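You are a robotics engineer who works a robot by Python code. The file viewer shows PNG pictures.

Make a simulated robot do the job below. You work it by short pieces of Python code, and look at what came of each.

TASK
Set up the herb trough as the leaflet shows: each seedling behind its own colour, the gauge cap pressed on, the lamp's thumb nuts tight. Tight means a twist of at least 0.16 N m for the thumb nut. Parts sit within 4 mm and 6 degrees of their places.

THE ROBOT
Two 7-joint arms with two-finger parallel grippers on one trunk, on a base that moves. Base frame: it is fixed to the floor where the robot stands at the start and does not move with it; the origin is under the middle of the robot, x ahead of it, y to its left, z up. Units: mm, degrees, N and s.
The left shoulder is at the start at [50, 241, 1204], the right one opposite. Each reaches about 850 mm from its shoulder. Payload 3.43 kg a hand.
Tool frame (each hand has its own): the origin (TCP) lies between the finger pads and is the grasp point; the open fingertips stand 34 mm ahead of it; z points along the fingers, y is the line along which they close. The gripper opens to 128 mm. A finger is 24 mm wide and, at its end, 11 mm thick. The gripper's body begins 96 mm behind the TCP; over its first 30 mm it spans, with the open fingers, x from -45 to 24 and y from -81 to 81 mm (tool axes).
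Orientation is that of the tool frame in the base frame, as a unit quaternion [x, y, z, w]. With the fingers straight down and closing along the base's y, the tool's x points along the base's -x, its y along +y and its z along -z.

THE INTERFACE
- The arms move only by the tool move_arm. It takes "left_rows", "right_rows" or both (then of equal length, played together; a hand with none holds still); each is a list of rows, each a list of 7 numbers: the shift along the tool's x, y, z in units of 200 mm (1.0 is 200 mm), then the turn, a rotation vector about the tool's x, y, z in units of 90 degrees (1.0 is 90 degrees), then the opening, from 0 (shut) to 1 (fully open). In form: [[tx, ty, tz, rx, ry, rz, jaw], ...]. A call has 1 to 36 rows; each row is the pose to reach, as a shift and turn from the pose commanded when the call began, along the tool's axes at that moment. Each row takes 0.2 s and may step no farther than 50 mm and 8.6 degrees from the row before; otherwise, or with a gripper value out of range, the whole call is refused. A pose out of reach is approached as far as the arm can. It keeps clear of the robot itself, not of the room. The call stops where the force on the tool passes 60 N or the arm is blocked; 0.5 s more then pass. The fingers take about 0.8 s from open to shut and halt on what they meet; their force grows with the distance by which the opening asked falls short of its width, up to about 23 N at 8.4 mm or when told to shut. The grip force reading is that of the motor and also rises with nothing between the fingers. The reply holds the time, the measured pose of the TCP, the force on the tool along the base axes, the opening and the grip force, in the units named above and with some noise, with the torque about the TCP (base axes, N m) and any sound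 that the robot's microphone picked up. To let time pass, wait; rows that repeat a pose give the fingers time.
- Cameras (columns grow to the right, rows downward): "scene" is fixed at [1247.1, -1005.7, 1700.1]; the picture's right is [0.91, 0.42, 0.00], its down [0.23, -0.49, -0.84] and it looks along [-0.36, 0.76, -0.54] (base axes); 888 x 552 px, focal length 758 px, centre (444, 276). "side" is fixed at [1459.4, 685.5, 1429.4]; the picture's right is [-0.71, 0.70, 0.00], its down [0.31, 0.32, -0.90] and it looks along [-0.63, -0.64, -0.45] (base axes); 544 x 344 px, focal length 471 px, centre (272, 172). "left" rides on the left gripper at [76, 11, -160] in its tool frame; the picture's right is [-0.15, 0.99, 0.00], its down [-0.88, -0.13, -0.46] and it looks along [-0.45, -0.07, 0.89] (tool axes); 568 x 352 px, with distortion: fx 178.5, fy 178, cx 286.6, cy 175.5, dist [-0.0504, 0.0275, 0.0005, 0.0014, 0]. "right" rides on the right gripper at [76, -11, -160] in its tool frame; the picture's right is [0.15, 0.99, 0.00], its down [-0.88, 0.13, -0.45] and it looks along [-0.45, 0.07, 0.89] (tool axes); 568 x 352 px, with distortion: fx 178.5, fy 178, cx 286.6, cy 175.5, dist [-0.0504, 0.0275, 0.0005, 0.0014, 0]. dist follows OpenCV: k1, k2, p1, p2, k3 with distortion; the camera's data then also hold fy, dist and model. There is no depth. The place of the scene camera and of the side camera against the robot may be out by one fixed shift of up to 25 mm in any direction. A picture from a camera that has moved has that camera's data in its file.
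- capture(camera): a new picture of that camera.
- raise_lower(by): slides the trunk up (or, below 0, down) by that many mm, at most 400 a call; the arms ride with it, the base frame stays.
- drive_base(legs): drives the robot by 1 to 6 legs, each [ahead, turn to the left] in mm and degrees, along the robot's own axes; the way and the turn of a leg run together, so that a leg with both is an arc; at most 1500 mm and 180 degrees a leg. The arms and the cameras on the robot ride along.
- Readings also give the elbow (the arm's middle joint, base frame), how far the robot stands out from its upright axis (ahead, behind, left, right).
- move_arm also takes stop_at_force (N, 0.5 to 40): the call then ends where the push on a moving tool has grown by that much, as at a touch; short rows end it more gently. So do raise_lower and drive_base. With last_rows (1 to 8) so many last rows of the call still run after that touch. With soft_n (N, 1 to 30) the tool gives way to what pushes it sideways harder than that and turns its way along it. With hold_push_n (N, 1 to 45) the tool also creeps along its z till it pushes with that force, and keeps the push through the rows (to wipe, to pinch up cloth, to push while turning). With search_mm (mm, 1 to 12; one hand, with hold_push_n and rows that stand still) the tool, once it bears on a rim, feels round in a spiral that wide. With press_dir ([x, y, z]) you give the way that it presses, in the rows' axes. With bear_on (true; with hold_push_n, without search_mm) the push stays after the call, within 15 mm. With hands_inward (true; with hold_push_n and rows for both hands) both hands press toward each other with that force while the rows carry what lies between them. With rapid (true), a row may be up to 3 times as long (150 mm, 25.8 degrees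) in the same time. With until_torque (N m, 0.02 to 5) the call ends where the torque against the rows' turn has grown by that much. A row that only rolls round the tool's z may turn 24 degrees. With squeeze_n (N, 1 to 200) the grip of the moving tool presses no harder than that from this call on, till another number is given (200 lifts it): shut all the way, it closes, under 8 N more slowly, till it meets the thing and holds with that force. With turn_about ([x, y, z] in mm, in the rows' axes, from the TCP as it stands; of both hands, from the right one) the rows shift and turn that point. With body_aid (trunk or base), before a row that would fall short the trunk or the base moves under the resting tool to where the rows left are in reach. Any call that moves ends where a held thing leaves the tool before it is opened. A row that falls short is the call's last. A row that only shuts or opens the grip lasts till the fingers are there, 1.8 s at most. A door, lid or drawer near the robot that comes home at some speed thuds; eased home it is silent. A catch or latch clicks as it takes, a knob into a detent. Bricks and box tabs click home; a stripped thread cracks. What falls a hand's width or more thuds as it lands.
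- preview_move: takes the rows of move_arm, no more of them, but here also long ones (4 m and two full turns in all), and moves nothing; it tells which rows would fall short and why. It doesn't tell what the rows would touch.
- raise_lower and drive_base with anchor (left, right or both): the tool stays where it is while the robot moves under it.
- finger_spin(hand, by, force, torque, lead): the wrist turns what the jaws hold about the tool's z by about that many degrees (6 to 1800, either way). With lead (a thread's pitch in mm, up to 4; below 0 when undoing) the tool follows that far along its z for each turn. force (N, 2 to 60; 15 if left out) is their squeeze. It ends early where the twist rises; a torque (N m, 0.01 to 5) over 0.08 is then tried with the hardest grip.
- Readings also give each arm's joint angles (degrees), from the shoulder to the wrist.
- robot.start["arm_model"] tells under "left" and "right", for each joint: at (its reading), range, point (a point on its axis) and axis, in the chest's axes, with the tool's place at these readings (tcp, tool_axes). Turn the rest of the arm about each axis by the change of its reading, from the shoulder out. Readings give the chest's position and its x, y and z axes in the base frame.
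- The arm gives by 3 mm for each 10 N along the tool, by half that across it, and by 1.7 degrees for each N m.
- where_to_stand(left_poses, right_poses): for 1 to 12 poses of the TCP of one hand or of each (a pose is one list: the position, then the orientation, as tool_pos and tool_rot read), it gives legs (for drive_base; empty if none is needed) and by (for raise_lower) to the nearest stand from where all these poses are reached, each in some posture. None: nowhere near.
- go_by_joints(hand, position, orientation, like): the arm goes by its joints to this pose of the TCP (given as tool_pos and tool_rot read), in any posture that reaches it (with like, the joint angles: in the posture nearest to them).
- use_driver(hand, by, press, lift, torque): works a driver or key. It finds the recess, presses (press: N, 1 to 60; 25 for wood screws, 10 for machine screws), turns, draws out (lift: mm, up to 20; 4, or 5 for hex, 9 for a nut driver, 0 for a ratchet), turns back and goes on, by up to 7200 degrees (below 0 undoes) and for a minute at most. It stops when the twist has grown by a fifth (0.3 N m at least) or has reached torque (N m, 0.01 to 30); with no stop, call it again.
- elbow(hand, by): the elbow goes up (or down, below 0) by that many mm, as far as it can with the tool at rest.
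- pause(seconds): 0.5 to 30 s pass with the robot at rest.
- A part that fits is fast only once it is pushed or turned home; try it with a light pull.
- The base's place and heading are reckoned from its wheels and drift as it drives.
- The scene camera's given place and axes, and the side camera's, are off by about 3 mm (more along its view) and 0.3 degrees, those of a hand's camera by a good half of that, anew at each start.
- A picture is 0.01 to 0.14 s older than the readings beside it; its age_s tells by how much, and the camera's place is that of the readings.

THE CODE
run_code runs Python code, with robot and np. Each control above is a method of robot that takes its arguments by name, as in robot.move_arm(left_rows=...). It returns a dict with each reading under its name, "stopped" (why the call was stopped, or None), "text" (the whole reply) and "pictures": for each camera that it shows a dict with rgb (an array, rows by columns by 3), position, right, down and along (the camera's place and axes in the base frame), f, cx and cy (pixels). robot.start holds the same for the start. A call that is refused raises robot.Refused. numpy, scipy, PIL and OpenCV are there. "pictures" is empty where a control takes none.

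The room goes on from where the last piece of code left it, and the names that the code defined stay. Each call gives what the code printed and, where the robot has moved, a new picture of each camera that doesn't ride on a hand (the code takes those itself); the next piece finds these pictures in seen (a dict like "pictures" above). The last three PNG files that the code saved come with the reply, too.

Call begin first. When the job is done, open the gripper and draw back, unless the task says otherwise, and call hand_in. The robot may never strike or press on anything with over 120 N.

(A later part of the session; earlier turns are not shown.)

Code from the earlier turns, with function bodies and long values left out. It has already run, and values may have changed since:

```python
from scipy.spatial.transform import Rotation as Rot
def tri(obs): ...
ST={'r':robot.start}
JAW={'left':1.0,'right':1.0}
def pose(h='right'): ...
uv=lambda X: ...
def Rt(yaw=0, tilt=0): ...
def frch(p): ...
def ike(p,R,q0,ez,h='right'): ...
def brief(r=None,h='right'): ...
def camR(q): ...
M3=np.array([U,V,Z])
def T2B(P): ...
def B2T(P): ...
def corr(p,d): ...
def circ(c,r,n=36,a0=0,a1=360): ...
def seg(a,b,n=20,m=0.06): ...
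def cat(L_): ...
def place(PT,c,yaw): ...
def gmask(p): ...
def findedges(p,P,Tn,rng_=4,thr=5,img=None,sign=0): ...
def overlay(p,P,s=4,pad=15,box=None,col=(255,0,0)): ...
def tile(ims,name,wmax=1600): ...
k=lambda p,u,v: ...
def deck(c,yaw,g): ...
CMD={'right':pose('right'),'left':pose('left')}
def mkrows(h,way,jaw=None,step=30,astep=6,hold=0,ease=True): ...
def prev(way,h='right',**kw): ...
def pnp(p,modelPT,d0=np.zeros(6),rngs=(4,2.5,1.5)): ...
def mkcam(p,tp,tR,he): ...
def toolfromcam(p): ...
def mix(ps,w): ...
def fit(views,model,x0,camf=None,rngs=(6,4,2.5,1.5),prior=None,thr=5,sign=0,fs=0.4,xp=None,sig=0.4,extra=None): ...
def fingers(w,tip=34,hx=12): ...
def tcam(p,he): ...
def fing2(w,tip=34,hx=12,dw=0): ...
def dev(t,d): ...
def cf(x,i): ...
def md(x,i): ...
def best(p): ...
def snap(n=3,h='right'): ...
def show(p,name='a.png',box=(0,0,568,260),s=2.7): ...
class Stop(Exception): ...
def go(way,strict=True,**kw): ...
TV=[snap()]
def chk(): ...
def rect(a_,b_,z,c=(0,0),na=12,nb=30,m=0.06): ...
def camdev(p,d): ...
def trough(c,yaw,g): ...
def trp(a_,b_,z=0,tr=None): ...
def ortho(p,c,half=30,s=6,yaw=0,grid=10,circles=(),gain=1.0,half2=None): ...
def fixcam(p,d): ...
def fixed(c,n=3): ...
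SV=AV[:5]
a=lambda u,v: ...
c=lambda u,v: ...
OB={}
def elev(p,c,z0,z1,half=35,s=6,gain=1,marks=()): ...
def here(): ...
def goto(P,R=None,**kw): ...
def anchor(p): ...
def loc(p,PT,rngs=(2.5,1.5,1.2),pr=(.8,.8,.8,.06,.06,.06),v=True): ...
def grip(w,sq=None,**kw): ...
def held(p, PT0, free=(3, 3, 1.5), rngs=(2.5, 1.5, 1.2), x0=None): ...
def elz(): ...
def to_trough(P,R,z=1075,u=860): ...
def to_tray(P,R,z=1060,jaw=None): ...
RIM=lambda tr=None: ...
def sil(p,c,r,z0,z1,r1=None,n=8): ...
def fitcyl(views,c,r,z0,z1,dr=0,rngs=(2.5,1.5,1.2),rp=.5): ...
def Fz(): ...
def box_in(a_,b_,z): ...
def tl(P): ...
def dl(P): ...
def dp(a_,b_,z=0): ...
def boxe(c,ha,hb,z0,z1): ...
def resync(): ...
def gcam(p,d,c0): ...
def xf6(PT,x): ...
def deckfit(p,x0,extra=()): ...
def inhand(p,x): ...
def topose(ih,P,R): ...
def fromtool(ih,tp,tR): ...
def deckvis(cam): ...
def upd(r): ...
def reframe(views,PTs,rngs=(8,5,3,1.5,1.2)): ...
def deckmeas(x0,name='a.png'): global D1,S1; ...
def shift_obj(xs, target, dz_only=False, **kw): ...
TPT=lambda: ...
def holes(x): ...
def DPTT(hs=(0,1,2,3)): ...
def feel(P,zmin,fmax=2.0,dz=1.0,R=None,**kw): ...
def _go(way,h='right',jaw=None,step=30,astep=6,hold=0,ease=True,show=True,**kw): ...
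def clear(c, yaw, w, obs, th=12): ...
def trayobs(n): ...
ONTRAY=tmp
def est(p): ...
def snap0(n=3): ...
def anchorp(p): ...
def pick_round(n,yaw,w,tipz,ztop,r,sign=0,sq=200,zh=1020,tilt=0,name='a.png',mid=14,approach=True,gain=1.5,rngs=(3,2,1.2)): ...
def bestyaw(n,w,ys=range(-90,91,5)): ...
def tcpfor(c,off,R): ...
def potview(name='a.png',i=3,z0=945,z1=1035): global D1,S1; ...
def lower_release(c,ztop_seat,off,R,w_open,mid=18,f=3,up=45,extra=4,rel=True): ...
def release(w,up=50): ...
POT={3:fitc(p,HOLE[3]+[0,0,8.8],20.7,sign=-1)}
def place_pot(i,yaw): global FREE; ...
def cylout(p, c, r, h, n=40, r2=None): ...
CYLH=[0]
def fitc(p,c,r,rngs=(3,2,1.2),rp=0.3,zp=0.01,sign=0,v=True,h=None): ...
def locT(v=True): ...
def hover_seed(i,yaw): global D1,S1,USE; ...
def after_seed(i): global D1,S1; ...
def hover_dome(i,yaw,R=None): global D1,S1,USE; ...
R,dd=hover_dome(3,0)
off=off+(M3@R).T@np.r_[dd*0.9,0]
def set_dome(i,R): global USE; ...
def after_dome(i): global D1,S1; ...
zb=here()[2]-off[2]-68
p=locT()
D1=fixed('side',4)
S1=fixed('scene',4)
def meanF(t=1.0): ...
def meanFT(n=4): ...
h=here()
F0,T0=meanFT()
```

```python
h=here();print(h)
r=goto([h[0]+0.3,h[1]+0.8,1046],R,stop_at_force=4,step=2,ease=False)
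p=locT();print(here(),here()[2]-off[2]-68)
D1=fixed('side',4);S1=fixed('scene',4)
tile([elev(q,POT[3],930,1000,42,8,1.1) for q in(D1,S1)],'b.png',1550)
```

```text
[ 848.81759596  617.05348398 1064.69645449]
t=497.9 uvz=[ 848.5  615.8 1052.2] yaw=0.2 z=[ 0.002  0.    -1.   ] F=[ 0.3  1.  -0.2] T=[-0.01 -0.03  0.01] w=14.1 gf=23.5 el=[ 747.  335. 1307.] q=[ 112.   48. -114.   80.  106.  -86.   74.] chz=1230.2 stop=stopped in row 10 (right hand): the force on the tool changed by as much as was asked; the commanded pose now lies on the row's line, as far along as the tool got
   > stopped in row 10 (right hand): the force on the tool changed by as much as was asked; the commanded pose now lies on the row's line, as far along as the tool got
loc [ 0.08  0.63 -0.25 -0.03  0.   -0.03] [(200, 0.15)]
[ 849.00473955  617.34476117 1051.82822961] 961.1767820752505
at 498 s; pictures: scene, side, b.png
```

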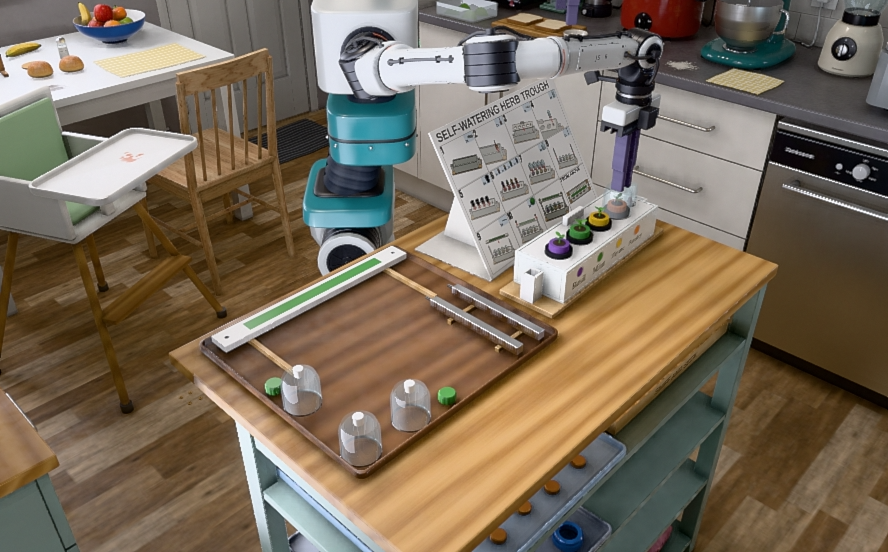

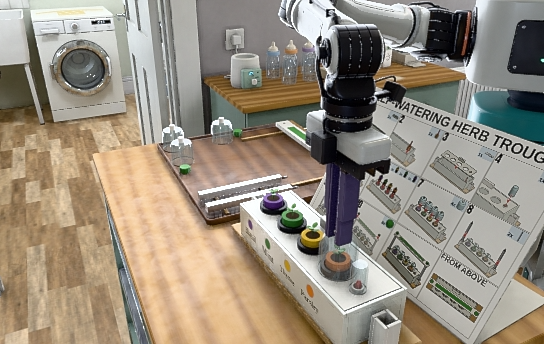

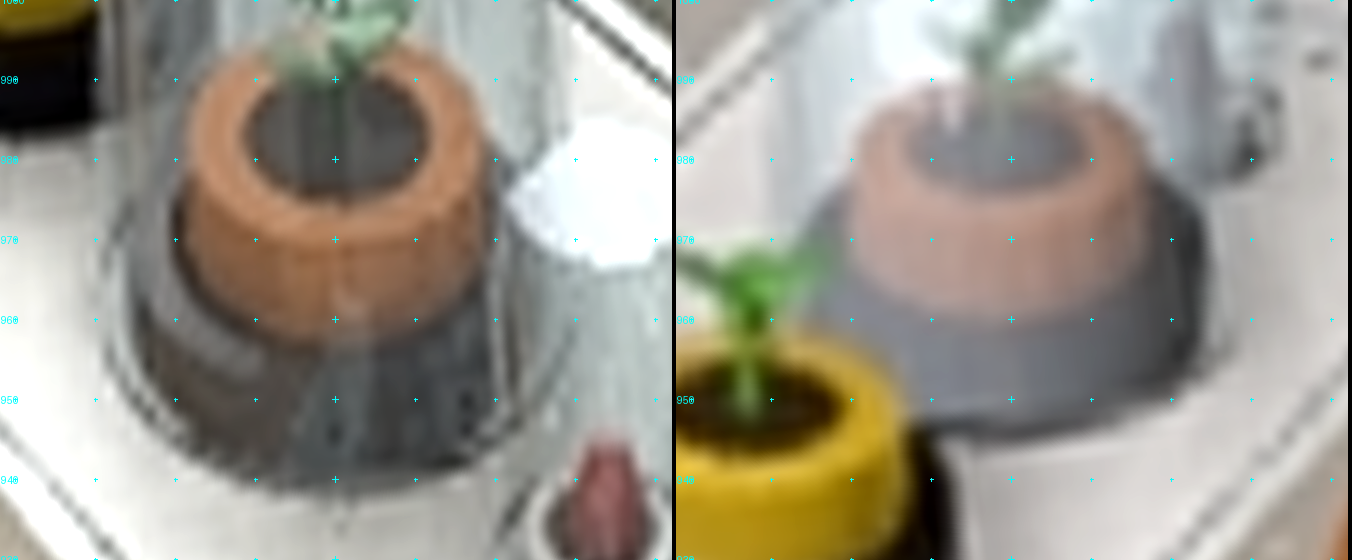

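```python
print('true in-hand',(POT[3][:2]-here()[:2]).round(2))
after_dome(3)
def pick_round(n,yaw,w,tipz,ztop,r,sign=0,sq=200,zh=1020,tilt=0,name='a.png',mid=14,approach=True,gain=1.5,rngs=(3,2,1.2),lift=25):
    c=np.array([OB[n][0],OB[n][1],ztop]);R=Rt(yaw,tilt);ax=B2T(R[:,2])
    tcp=lambda c,z:np.array([c[0],c[1],z])-34*ax
    if approach: to_tray(tcp(c,zh-34),R,jaw=w/128,z=max(1060,here()[2]))
    if abs(ST['r']['right_grip_width']-w)>2: grip(w,200)
    p=snap0();x=fitc(p,c,r,sign=sign,rngs=rngs);anchorp(p);ims=[ortho(p,x[:3],35,5,circles=(x[3],),gain=gain)]
    assert np.linalg.norm(x[:2]-c[:2])<5
    goto(tcp(x,ztop+mid),R,hold=2,show=False)
    p=snap0();x2=fitc(p,x[:3],r,sign=sign,rngs=(2.5,1.5,1.2));anchorp(p);ims.append(ortho(p,x2[:3],35,5,circles=(x2[3],),gain=gain))
    assert np.linalg.norm(x2[:2]-x[:2])<3
    tgt=tcp(x2,tipz)
    r_=goto(tgt,R,hold=2,stop_at_force=4,step=6,ease=False)
    if r_['stopped']: tile(ims,name);raise Stop('touch')
    for it in range(3):
        p0=snap0();x3=fitc(p0,x2[:3],r,sign=sign,rngs=(2.5,1.5,1.2),v=False);e=tcp(x3,tipz)-B2T(p0['tp']);print('err',e.round(2))
        if (abs(e[2])<0.8 and np.linalg.norm(e[:2])<0.7) or it==2: break
        anchorp(p0);goto(tcp(x3,tipz),hold=2,show=False)
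    ims.append(ortho(p0,x3[:3],35,5,circles=(x3[3],),gain=gain))
    off=(M3@p0['tR']).T@(x3[:3]-B2T(p0['tp']));print('before grip',off.round(2));off[1]=0.15
    grip(0,sq);h=here();goto(h+[0,0,lift],step=8,hold=1)
    p=snap0();ims.append(ortho(p,B2T(p['tp'])+M3@p['tR']@off,35,5,circles=(r,),gain=gain))
    tile(ims,name);ONTRAY.pop(n,None);return off
DC_=[POT[i][:2] for i in range(4)]
CYLH[0]=13
off=pick_round('dome1',0,36,941.5,953,7.25,sign=1,sq=20,mid=12,gain=1.0,rngs=(2.5,1.5,1.2))
R,dd=hover_dome(2,0)
```

```text
true in-hand [-1.84  1.01]
loc [ 0.13  0.58 -0.75 -0.01  0.   -0.03] [(202, 0.13)]
circle [ 847.3   616.7  1028.6     7.07] [(36, 0.17)]
knob vs target [-0.1 -1.9]
t=509.0 uvz=[ 753.9 -103.8 1021.4] yaw=0.1 z=[ 0.002  0.    -1.   ] F=[0.  0.6 0.3] T=[ 0.01  0.   -0.03] w=36.1 gf=0.1 el=[ 484.   30. 1245.] q=[ 87. 132. -86.  63.  91. -92. -23.] chz=1233.1 stop=None
circle [ 755.79 -103.74  953.      7.3 ] [(40, 0.07)]
circle [ 756.56 -105.41  953.      7.35] [(40, 0.08)]
t=511.4 uvz=[ 757.7 -106.   975.8] yaw=0.2 z=[ 0.002  0.    -1.   ] F=[ 1.3 -0.8  2.3] T=[0.01 0.03 0.02] w=36.1 gf=0.0 el=[ 488.   33. 1223.] q=[ 92. 131. -94.  62.  90. -87. -24.] chz=1233.1 stop=None
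err [-2.06  0.65  0.3 ]
err [-0.73  0.42  0.26]
err [ 0.26 -0.49  0.29]
before grip [-0.22 -0.49 22.21]
t=514.4 uvz=[ 755.4 -105.5  975.1] yaw=0.1 z=[ 0.002  0.    -1.   ] F=[ 0.1  0.  -0.3] T=[0.02 0.01 0.02] w=14.3 gf=17.2 el=[ 484.   30. 1226.] q=[ 92. 132. -94.  63.  90. -88. -23.] chz=1233.1 stop=None
t=516.1 uvz=[ 755.4 -102.7  999.3] yaw=0.1 z=[ 0.002  0.    -1.   ] F=[-0.8 -0.2 -1.1] T=[ 0.01 -0.01 -0.04] w=14.3 gf=17.8 el=[ 490.   30. 1234.] q=[ 90. 132. -90.  63.  90. -90. -23.] chz=1233.1 stop=None
t=526.3 uvz=[ 847.   550.2 1096.7] yaw=-0.1 z=[ 0.002  0.    -1.   ] F=[ 0.6 -0.   0.6] T=[-0.    0.01 -0.01] w=14.3 gf=17.6 el=[ 734.  268. 1326.] q=[ 126.   58. -122.   89.  108.  -90.   71.] chz=1229.1 stop=None
loc [-0.08 -0.09 -0.72 -0.02  0.01 -0.  ] [(169, 0.12)]
knob [ 847.1  550.  1073.7]
cyl [846.71 550.27  29.6 ] [(13, 0.16), (14, 0.5)]
foot vs knob [-0.4  0.3]
at 526 s; pictures: scene, side, b.png, a.png, c.png
```

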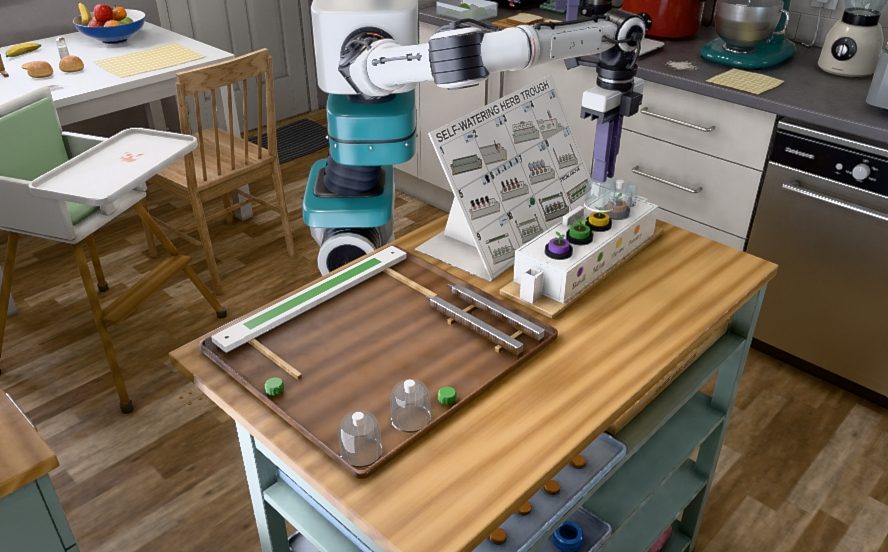

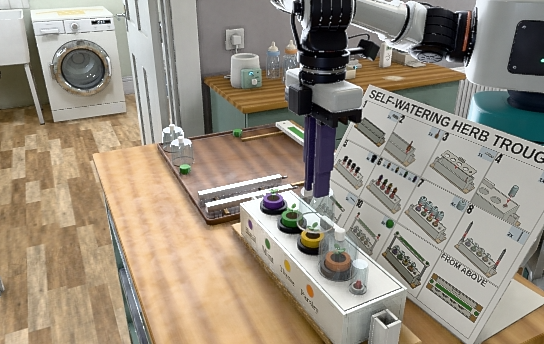

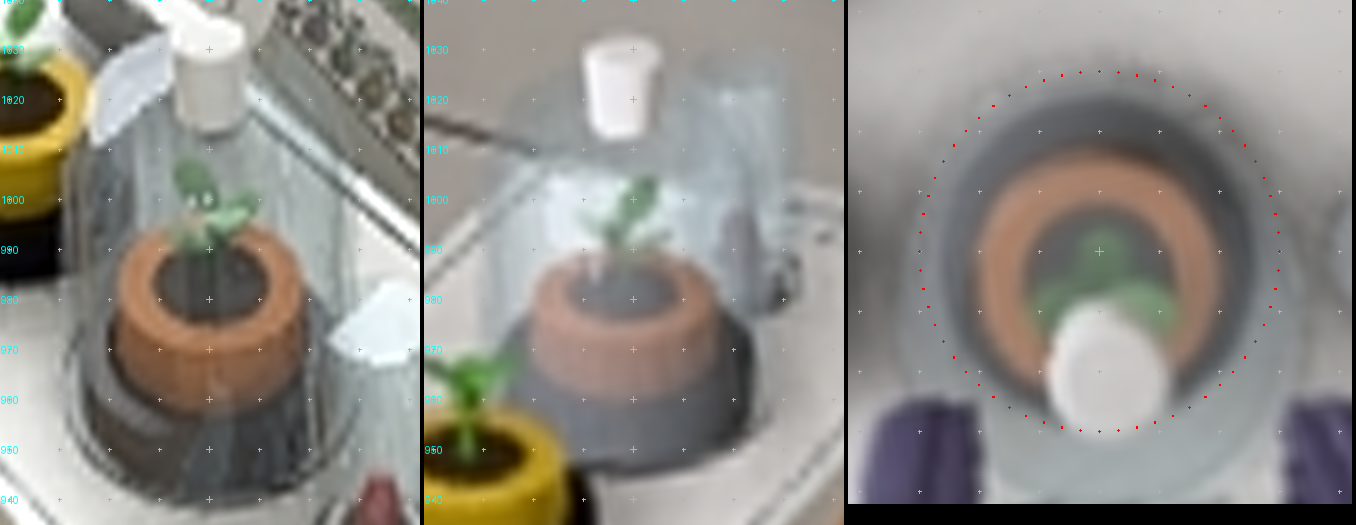

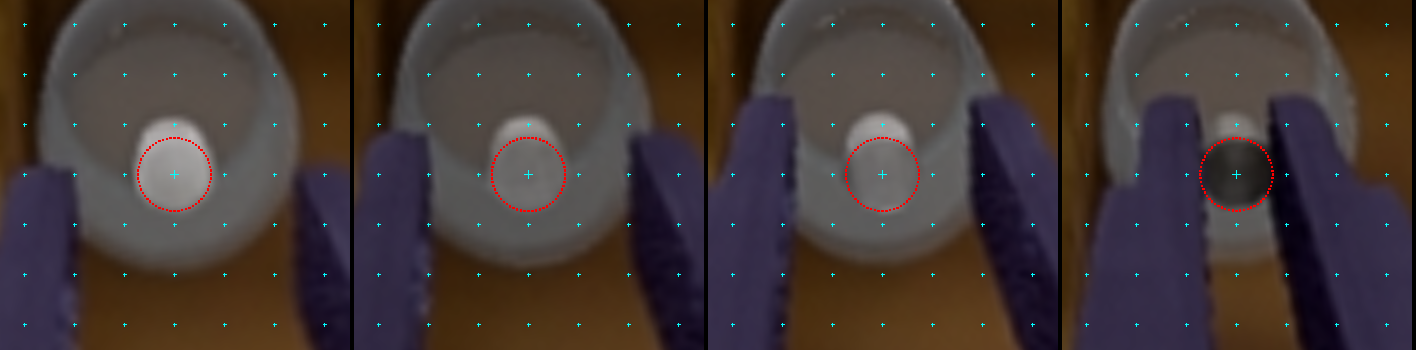

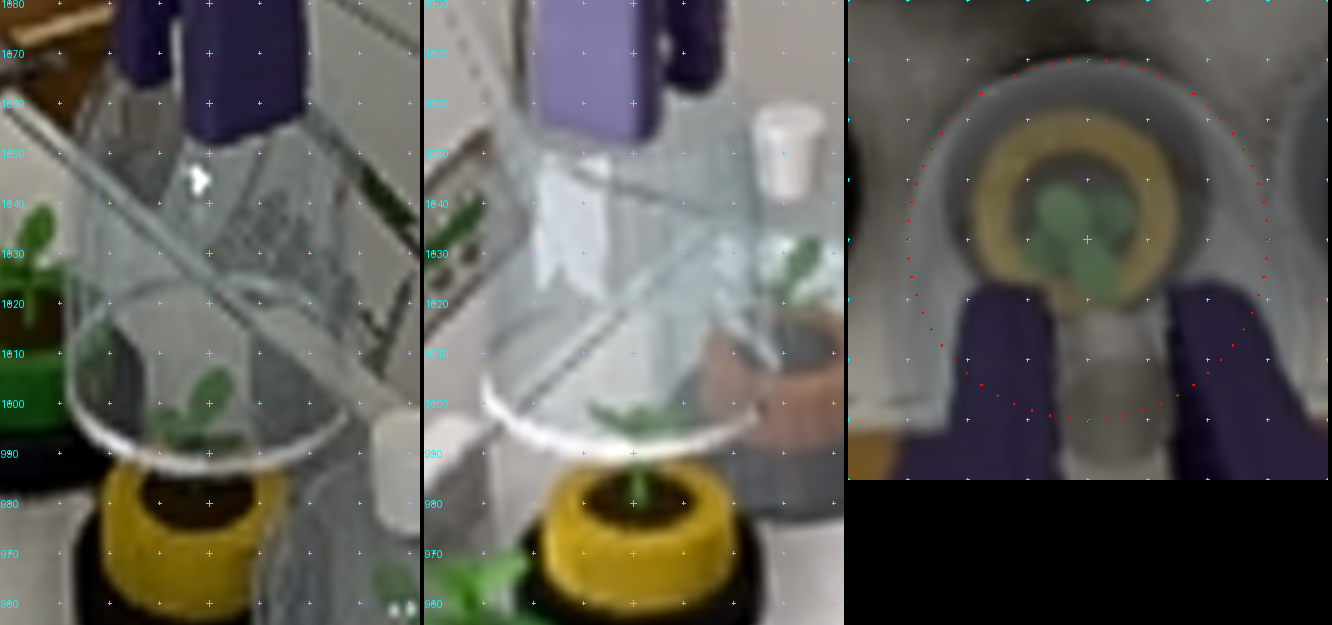

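```python
def set_dome(i,R):
    P=tcpfor(np.r_[DC_[i],960.8+68],off,R)
    goto(P+[0,0,28],R,hold=1,step=8,show=False);p=locT(False)
    for it in range(3):
        goto(P+[0,0,15],R,hold=2,step=8,show=False);p=locT(False);e=here()-P;print('err',e.round(1))
        if np.linalg.norm(e[:2])<0.7: break
    offs=[(0,0),(0,1.2),(0,-1.2),(1.2,0),(-1.2,0),(1.3,1.3),(-1.3,-1.3),(1.3,-1.3),(-1.3,1.3),(0,2.4),(0,-2.4),(2.4,0),(-2.4,0)]
    for o in offs:
        Q=P+np.r_[o,0]
        if o!=(0,0): goto([here()[0],here()[1],P[2]+14],R,show=False);goto(Q+[0,0,14],R,hold=1,show=False)
        r=_go([(T2B(Q-[0,0,5]),R)],stop_at_force=3.5,step=2,ease=False,show=False)
        p=locT(False);e=here()-P;print(o,'stop at',e.round(1))
        if e[2]<2.5: return True
    raise Stop('no seat')
_b=brief
def _go(way,h='right',jaw=None,step=30,astep=6,hold=0,ease=True,show=True,**kw):
    rows,j,end=mkrows(h,way,jaw,step,astep,hold,ease)
    assert len(rows)<=36,len(rows)
    r=upd(robot.move_arm(**{h+'_rows':rows},**kw));JAW[h]=j
    p,R=pose(h)
    if r['stopped'] or 'out of reach' in r['text'] or any(k_ in kw for k_ in('hold_push_n','soft_n')): CMD[h]=(p,R if (not r['stopped'] or 'until_torque' in kw or np.degrees(Rot.from_matrix(R@end[1].T).magnitude())>1) else end[1])
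    else: CMD[h]=end
    if show or (r['stopped'] and 'as much as was asked' not in r['stopped']) or 'heard' in r['text'] or 'out of reach' in r['text']: brief(r,h)
    return r
set_dome(2,R);after_dome(2)
```

```text
err [-0.  -0.3 14.6]
(0, 0) stop at [ 0.2 -0.6  1.3]
loc [ 0.32 -0.15 -0.58 -0.01  0.   -0.02] [(179, 0.14)]
circle [ 849.25  548.36 1028.6     7.07] [(36, 0.11)]
knob vs target [ 0.3 -1.4]
at 534 s; pictures: scene, side, b.png
```

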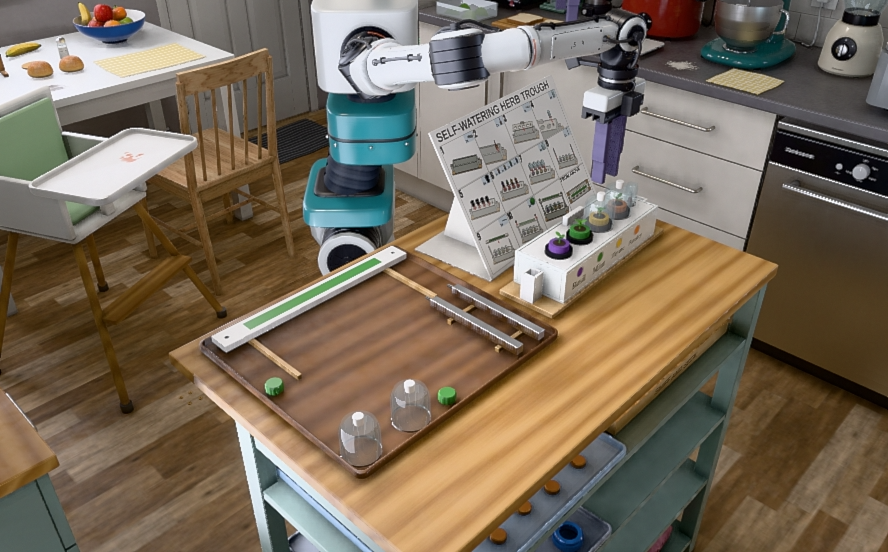

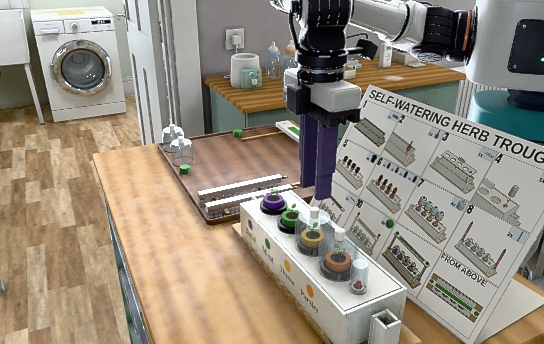

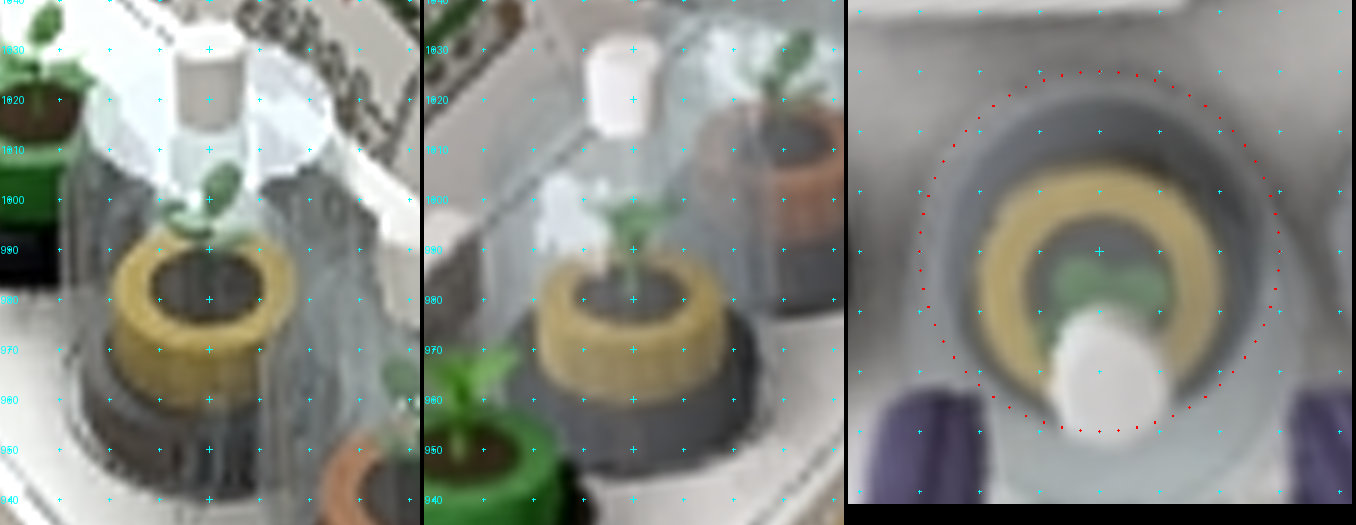

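```python
CYLH[0]=13
off=pick_round('dome3',0,36,941.5,953,7.25,sign=1,sq=20,mid=12,gain=1.0,rngs=(2.5,1.5,1.2))
R,dd=hover_dome(1,0)
set_dome(1,R);after_dome(1)
```

```text
t=541.4 uvz=[ 899.3  -17.4 1021.8] yaw=0.2 z=[ 0.001 -0.004 -1.   ] F=[1.  0.8 0.2] T=[-0.01 -0.01  0.  ] w=36.0 gf=0.0 el=[ 614.   76. 1240.] q=[ 83. 106. -81.  46.  89. -93. -15.] chz=1227.2 stop=None
circle [899.7  -16.82 953.     7.16] [(40, 0.09)]
circle [899.08 -16.25 953.     6.91] [(40, 0.11)]
t=543.5 uvz=[899.1 -17.4 976.3] yaw=0.2 z=[ 0.001 -0.004 -1.   ] F=[ 0.9 -0.1  0.7] T=[-0.03 -0.01  0.03] w=36.0 gf=0.0 el=[ 617.   82. 1230.] q=[ 86. 106. -93.  46.  95. -86. -15.] chz=1227.2 stop=None
err [ 0.19  1.49 -0.86]
err [-0.05  0.15 -0.22]
before grip [ 0.08  0.21 22.72]
t=545.8 uvz=[899.1 -17.  976.6] yaw=0.2 z=[ 0.001 -0.004 -1.   ] F=[ 0.3 -0.5 -1. ] T=[-0.03  0.    0.02] w=13.9 gf=17.6 el=[ 617.   82. 1230.] q=[ 86. 106. -93.  46.  96. -86. -15.] chz=1227.2 stop=None
t=547.4 uvz=[ 899.3  -16.8 1000.2] yaw=0.2 z=[ 0.001 -0.004 -1.   ] F=[ 0.6 -0.  -0.1] T=[ 0.01  0.01 -0.03] w=13.9 gf=17.6 el=[ 613.   76. 1236.] q=[ 84. 106. -86.  47.  92. -90. -14.] chz=1227.2 stop=None
t=556.2 uvz=[ 850.5  482.8 1098.2] yaw=0.2 z=[ 0.001 -0.004 -1.   ] F=[ 0.7 -0.7 -0.9] T=[ 0.03 -0.03  0.01] w=13.9 gf=17.4 el=[ 722.  215. 1301.] q=[ 129.   70. -120.   95.  103.  -96.   68.] chz=1231.1 stop=None
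loc [ 0.24 -1.05 -0.93 -0.03 -0.    0.01] [(149, 0.15)]
knob [ 850.7  482.1 1074.5]
cyl [850.55 481.31  29.63] [(10, 0.08), (16, 0.3)]
foot vs knob [-0.2 -0.8]
err [-0.6 -0.1 15.1]
(0, 0) stop at [-0.5  0.3  0.2]
loc [ 0.34 -0.21 -0.61  0.   -0.   -0.01] [(148, 0.13)]
circle [ 851.24  481.61 1028.6     7.12] [(39, 0.16)]
knob vs target [ 0.2 -0.9]
at 564 s; pictures: scene, side, a.png, c.png, b.png
```

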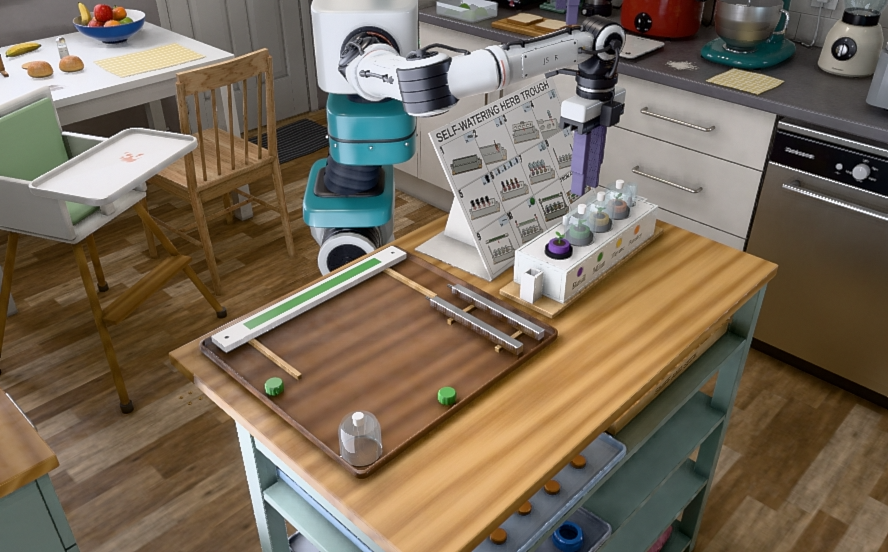

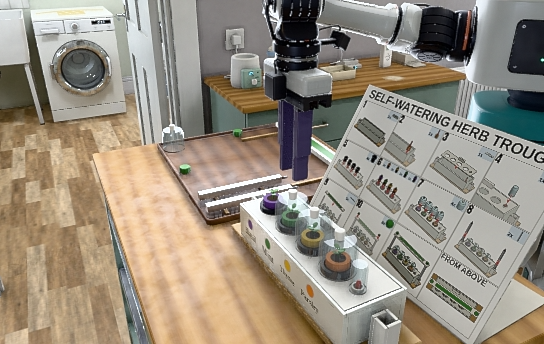

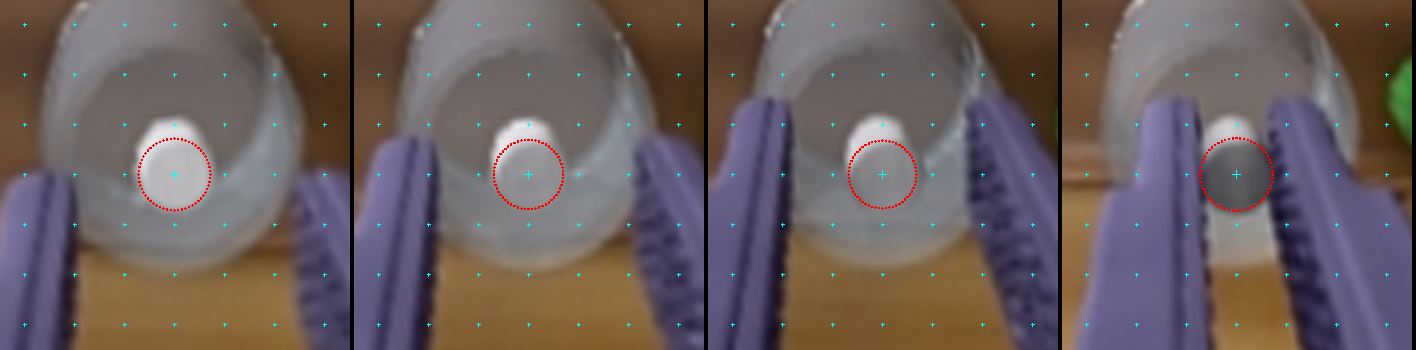

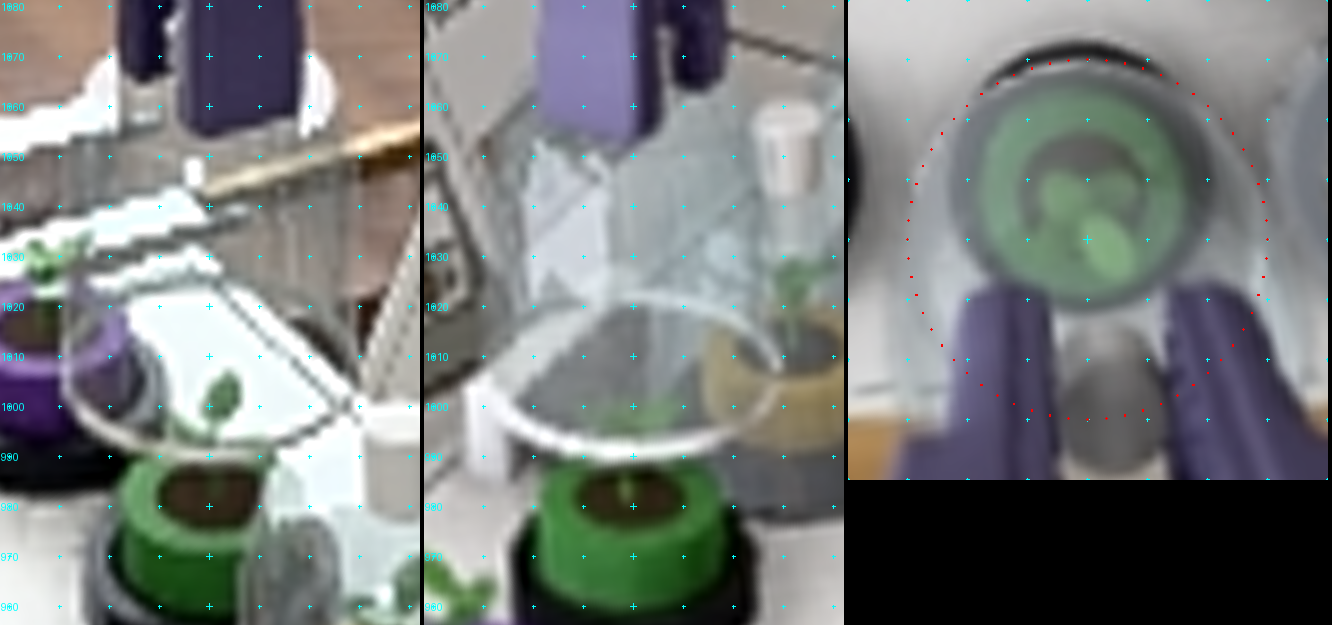

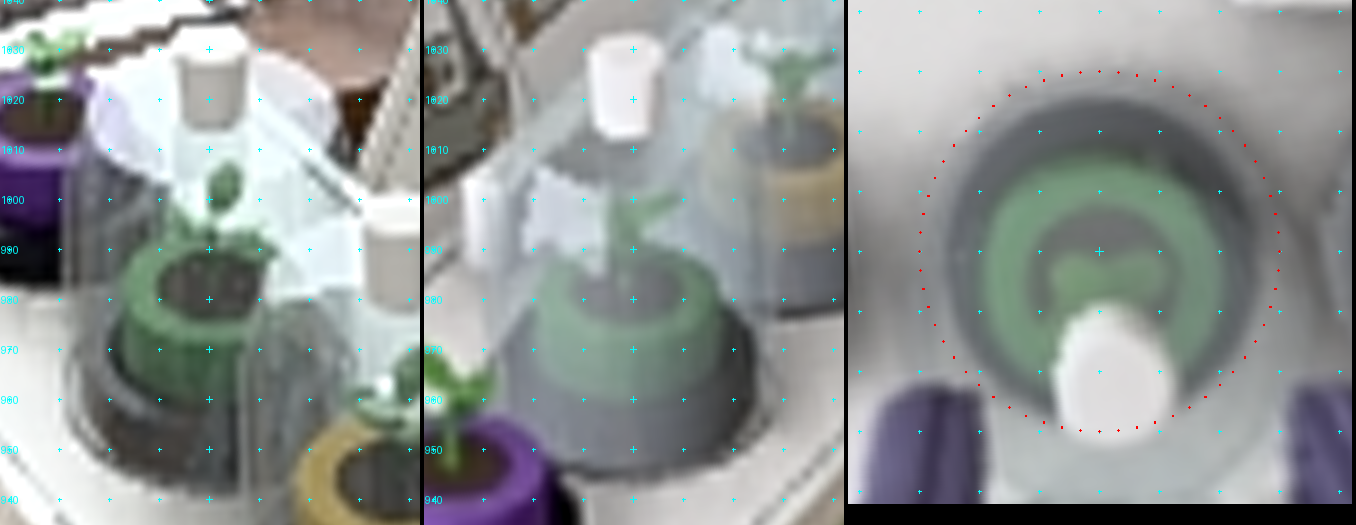

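```python
CYLH[0]=13
h=here();goto([860,400,1100],show=False);goto([830,20,1060],Rt(-45,13),jaw=36/128)
c0=OB['dome2'];R=Rt(-45,13);ax=B2T(R[:,2])
prev([(T2B(np.r_[c0[:2],986]-34*ax),R),(T2B(np.r_[c0[:2],943]-34*ax),R)])
goto(np.r_[c0[:2],986]-34*ax,R,hold=1)
off=pick_round('dome2',-45,36,943.2,953,7.2,sign=1,sq=20,mid=14,gain=1.0,rngs=(2.5,1.5,1.2),tilt=13,approach=False,lift=30)
goto([840,-40,1060])
```

```text
t=569.1 uvz=[ 830.    19.  1061.2] yaw=-45.1 z=[ 0.153 -0.162 -0.975] F=[-0.7 -0.   0.2] T=[-0.02  0.02 -0.02] w=35.9 gf=0.1 el=[ 502.   34. 1227.] q=[ 93. 129. -80.  92.  78. -94.  52.] chz=1232.8 stop=None
every row is in reach
t=571.5 uvz=[ 890.7 -106.8 1022.8] yaw=-45.1 z=[ 0.159 -0.163 -0.974] F=[ 0.7 -0.1  0.5] T=[-0.02  0.   -0.01] w=35.9 gf=0.0 el=[ 582.   59. 1228.] q=[ 93. 113. -85.  46.  79. -83.  23.] chz=1232.8 stop=None
circle [ 896.53 -112.66  953.      7.34] [(38, 0.06)]
circle [ 895.55 -111.67  953.      7.02] [(36, 0.16)]
t=574.0 uvz=[ 889.  -107.6  978.2] yaw=-45.1 z=[ 0.159 -0.163 -0.974] F=[-0.1 -0.   0. ] T=[-0.01  0.02  0.01] w=35.9 gf=0.0 el=[ 582.   59. 1215.] q=[ 98. 113. -96.  46.  82. -76.  24.] chz=1232.8 stop=None
err [ 0.19 -0.9  -1.17]
err [ 0.32 -0.2  -0.29]
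before grip [-2.46  0.1  24.82]
t=576.4 uvz=[ 890.4 -107.8  977.1] yaw=-45.1 z=[ 0.163 -0.162 -0.973] F=[ 0.2 -0.9  2.3] T=[-0.01 -0.   -0.03] w=14.0 gf=17.1 el=[ 579.   59. 1215.] q=[ 98. 114. -96.  46.  82. -76.  24.] chz=1232.8 stop=None
t=578.4 uvz=[ 889.2 -106.4 1006.7] yaw=-45.0 z=[ 0.162 -0.161 -0.974] F=[ 0.6  0.4 -0.5] T=[ 0.03 -0.   -0.02] w=14.0 gf=17.2 el=[ 581.   61. 1226.] q=[ 94. 114. -89.  47.  80. -80.  24.] chz=1232.8 stop=None
t=580.1 uvz=[ 839.9  -38.9 1061.5] yaw=-45.0 z=[ 0.162 -0.161 -0.974] F=[-0.3  0.1 -0.9] T=[ 0.03 -0.03 -0.02] w=14.0 gf=17.5 el=[ 509.   34. 1231.] q=[ 92. 127. -79.  79.  78. -92.  41.] chz=1232.6 stop=None
at 580 s; pictures: scene, side, a.png
```

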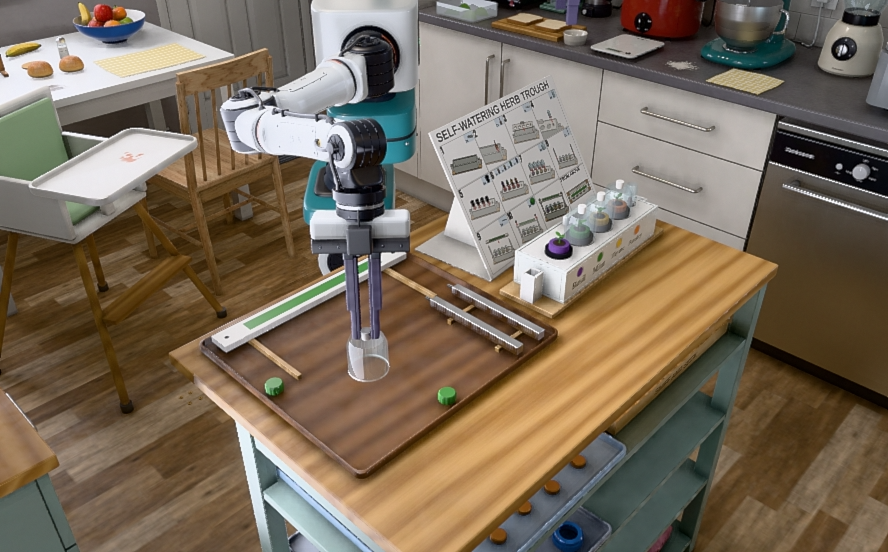

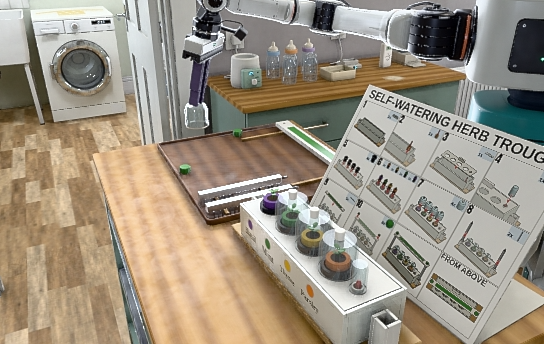

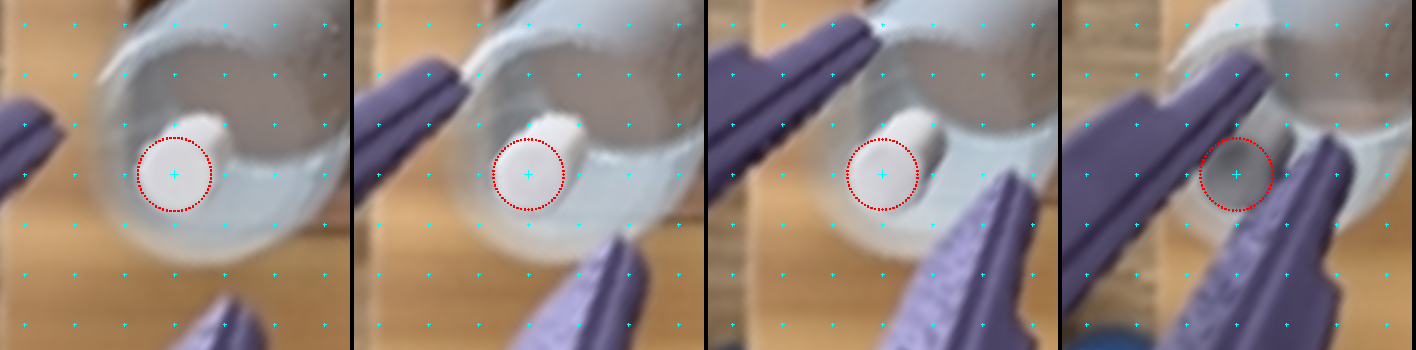

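```python
goto([850,120,1110],Rt(0,13))
R,dd=hover_dome(0,0,R=Rt(0,13))
set_dome(0,R);after_dome(0)
```

```text
t=582.3 uvz=[ 850.4  120.8 1108.9] yaw=0.2 z=[ 0.225  0.002 -0.974] F=[-0.4  0.1  1. ] T=[-0.01 -0.    0.01] w=14.0 gf=17.9 el=[ 527.   38. 1235.] q=[ 91. 124. -70.  98.  88. -98.  19.] chz=1229.9 stop=None
t=585.9 uvz=[ 843.4  414.3 1098.2] yaw=0.1 z=[ 0.227  0.004 -0.974] F=[-0.5 -0.1 -1. ] T=[-0.01  0.02  0.01] w=14.0 gf=17.8 el=[ 690.  144. 1234.] q=[  82.   87.  -63.  114.   85. -103.   70.] chz=1230.1 stop=None
loc [-0.13  0.32 -0.58 -0.02 -0.01  0.01] [(127, 0.16)]
knob [ 851.4  414.6 1074.3]
cyl [852.68 413.82  29.  ] [(13, 0.2), (14, 0.19)]
foot vs knob [ 1.3 -0.7]
err [ 0.7 -0.2 15.1]
err [-0.1  0.8 15.5]
err [ 0.1  0.7 13.7]
(0, 0) stop at [ 0.  -0.8  1.4]
loc [-0.57  0.33 -0.15  0.   -0.    0.01] [(129, 0.15)]
circle [ 853.38  412.43 1028.6     7.3 ] [(40, 0.12)]
knob vs target [ 1.3 -1.5]
at 595 s; pictures: scene, side, c.png, b.png
```

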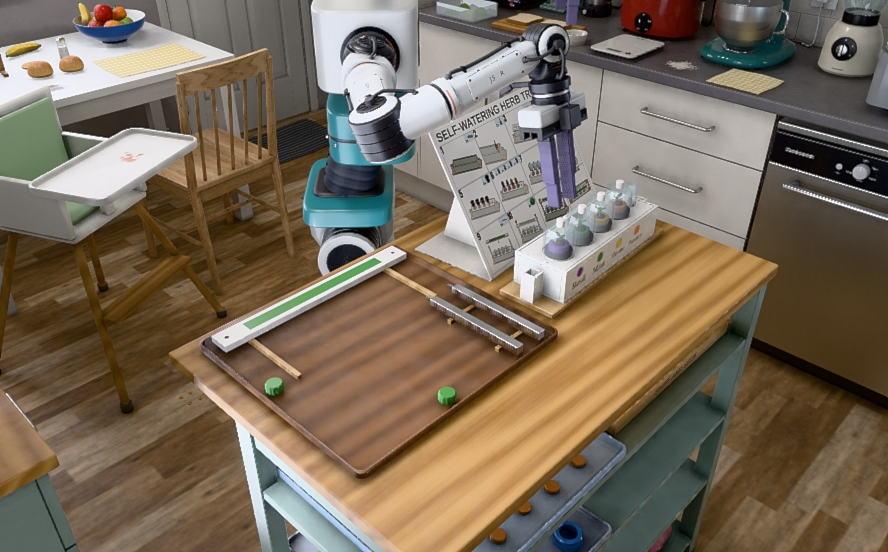

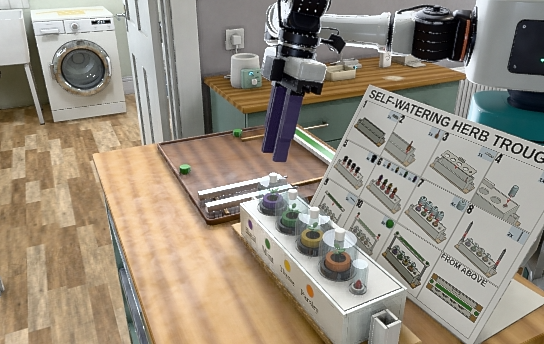

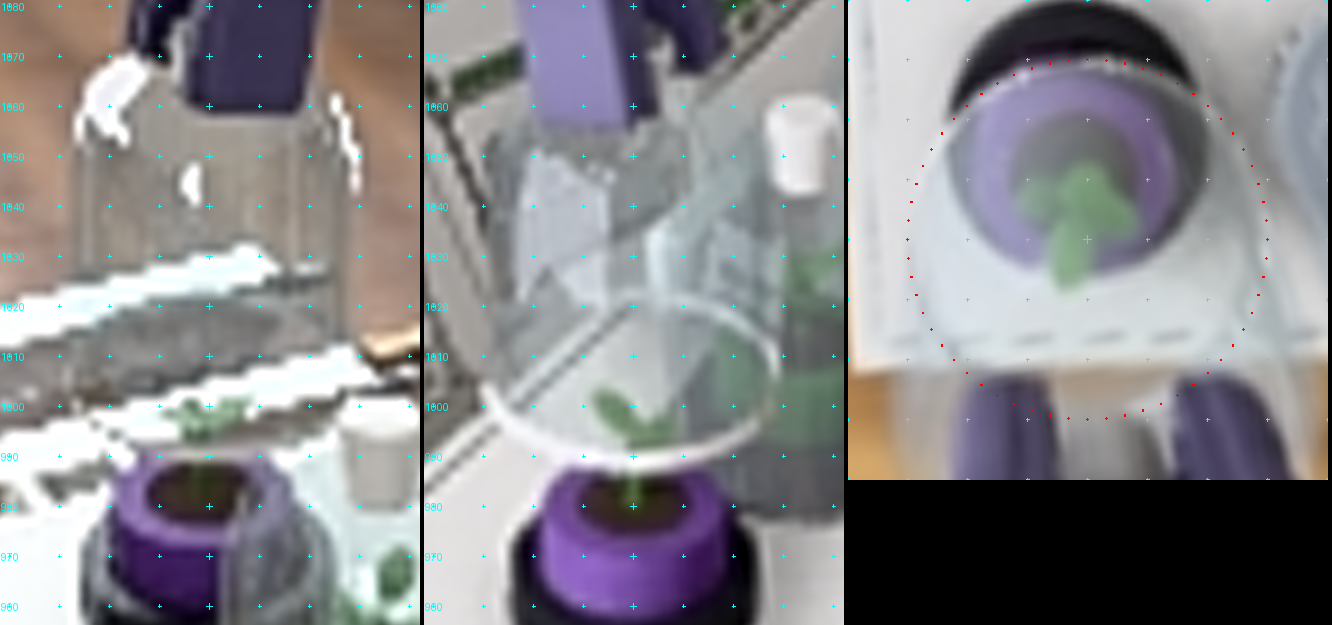

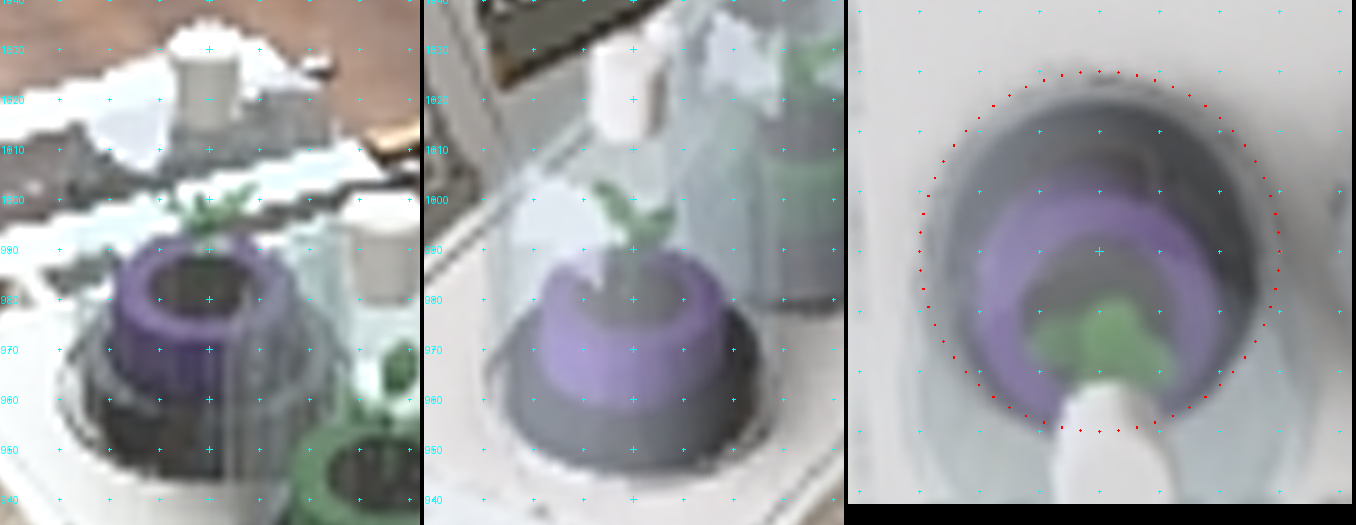

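```python
goto([860,330,1100],Rt(0),jaw=1.0,show=False)
goto([860,240,1030],Rt(0),hold=2);QV=[snap0()];show(QV[-1],'a.png')
goto([790,225,1020],Rt(0),hold=2);QV.append(snap0())
goto([810,200,1020],Rt(-90),hold=2,astep=7.5);QV.append(snap0());show(QV[-1],'b.png')
for n,o in {'p1 top':[k(TV[0],870,36),k(SV[0],914,265),k(TV[1],733,88),k(SV[3],801,77)],'p1 foot':[k(TV[0],796,416),k(SV[0],843,527),k(SV[3],1156,152)],'p1 tip':[k(TV[1],749,56),k(SV[3],766,77),k(SV[0],920,236)],
 'p2 top':[k(TV[0],978,63),k(SV[0],996,285),k(TV[1],820,150)],'p2 foot':[k(TV[0],877,432),k(SV[0],908,537),k(TV[1],674,437)],'p2 tip':[k(TV[0],988,17),k(TV[1],835,119),k(SV[0],1002,255)]}.items():
    X,e=tri(o);print(n,uv(X),e)
```

```text
t=597.9 uvz=[ 860.9  239.6 1031.6] yaw=0.1 z=[ 0.003 -0.004 -1.   ] F=[ 0.4 -0.3 -0.1] T=[-0.01 -0.01  0.02] w=127.5 gf=0.0 el=[ 608.   77. 1256.] q=[ 76. 108. -73.  99.  95. -92.  37.] chz=1229.9 stop=None
t=599.4 uvz=[ 791.3  226.2 1020.2] yaw=0.1 z=[ 0.005 -0.003 -1.   ] F=[ 0.   0.3 -0.3] T=[-0.03 -0.01  0.  ] w=127.5 gf=0.1 el=[ 544.   48. 1269.] q=[ 76. 121. -77. 115.  96. -87.  40.] chz=1229.9 stop=None
t=602.7 uvz=[ 810.6  200.6 1021.6] yaw=-90.1 z=[-0.     0.003 -1.   ] F=[-0.2 -0.3 -0.7] T=[ 0.02  0.05 -0.03] w=127.5 gf=0.0 el=[ 551.   52. 1276.] q=[ 72. 120. -76. 108.  98. -86. 124.] chz=1227.5 stop=None
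p1 top [731.1 210.1 909.6] [0.7, 1.1, 0.5, 1.3]
p1 foot [929.3 207.5 911.6] [0.0, 0.2, 0.2]
p1 tip [713.3 210.2 903.3] [0.0, 0.4, 0.3]
p2 top [733.1 265.4 908.9] [0.6, 0.3, 0.5]
p2 foot [932.9 263.4 908.8] [0.2, 0.4, 0.2]
p2 tip [715.3 265.1 904.6] [0.1, 0.1, 0.0]
at 603 s; pictures: scene, side, a.png, b.png
```

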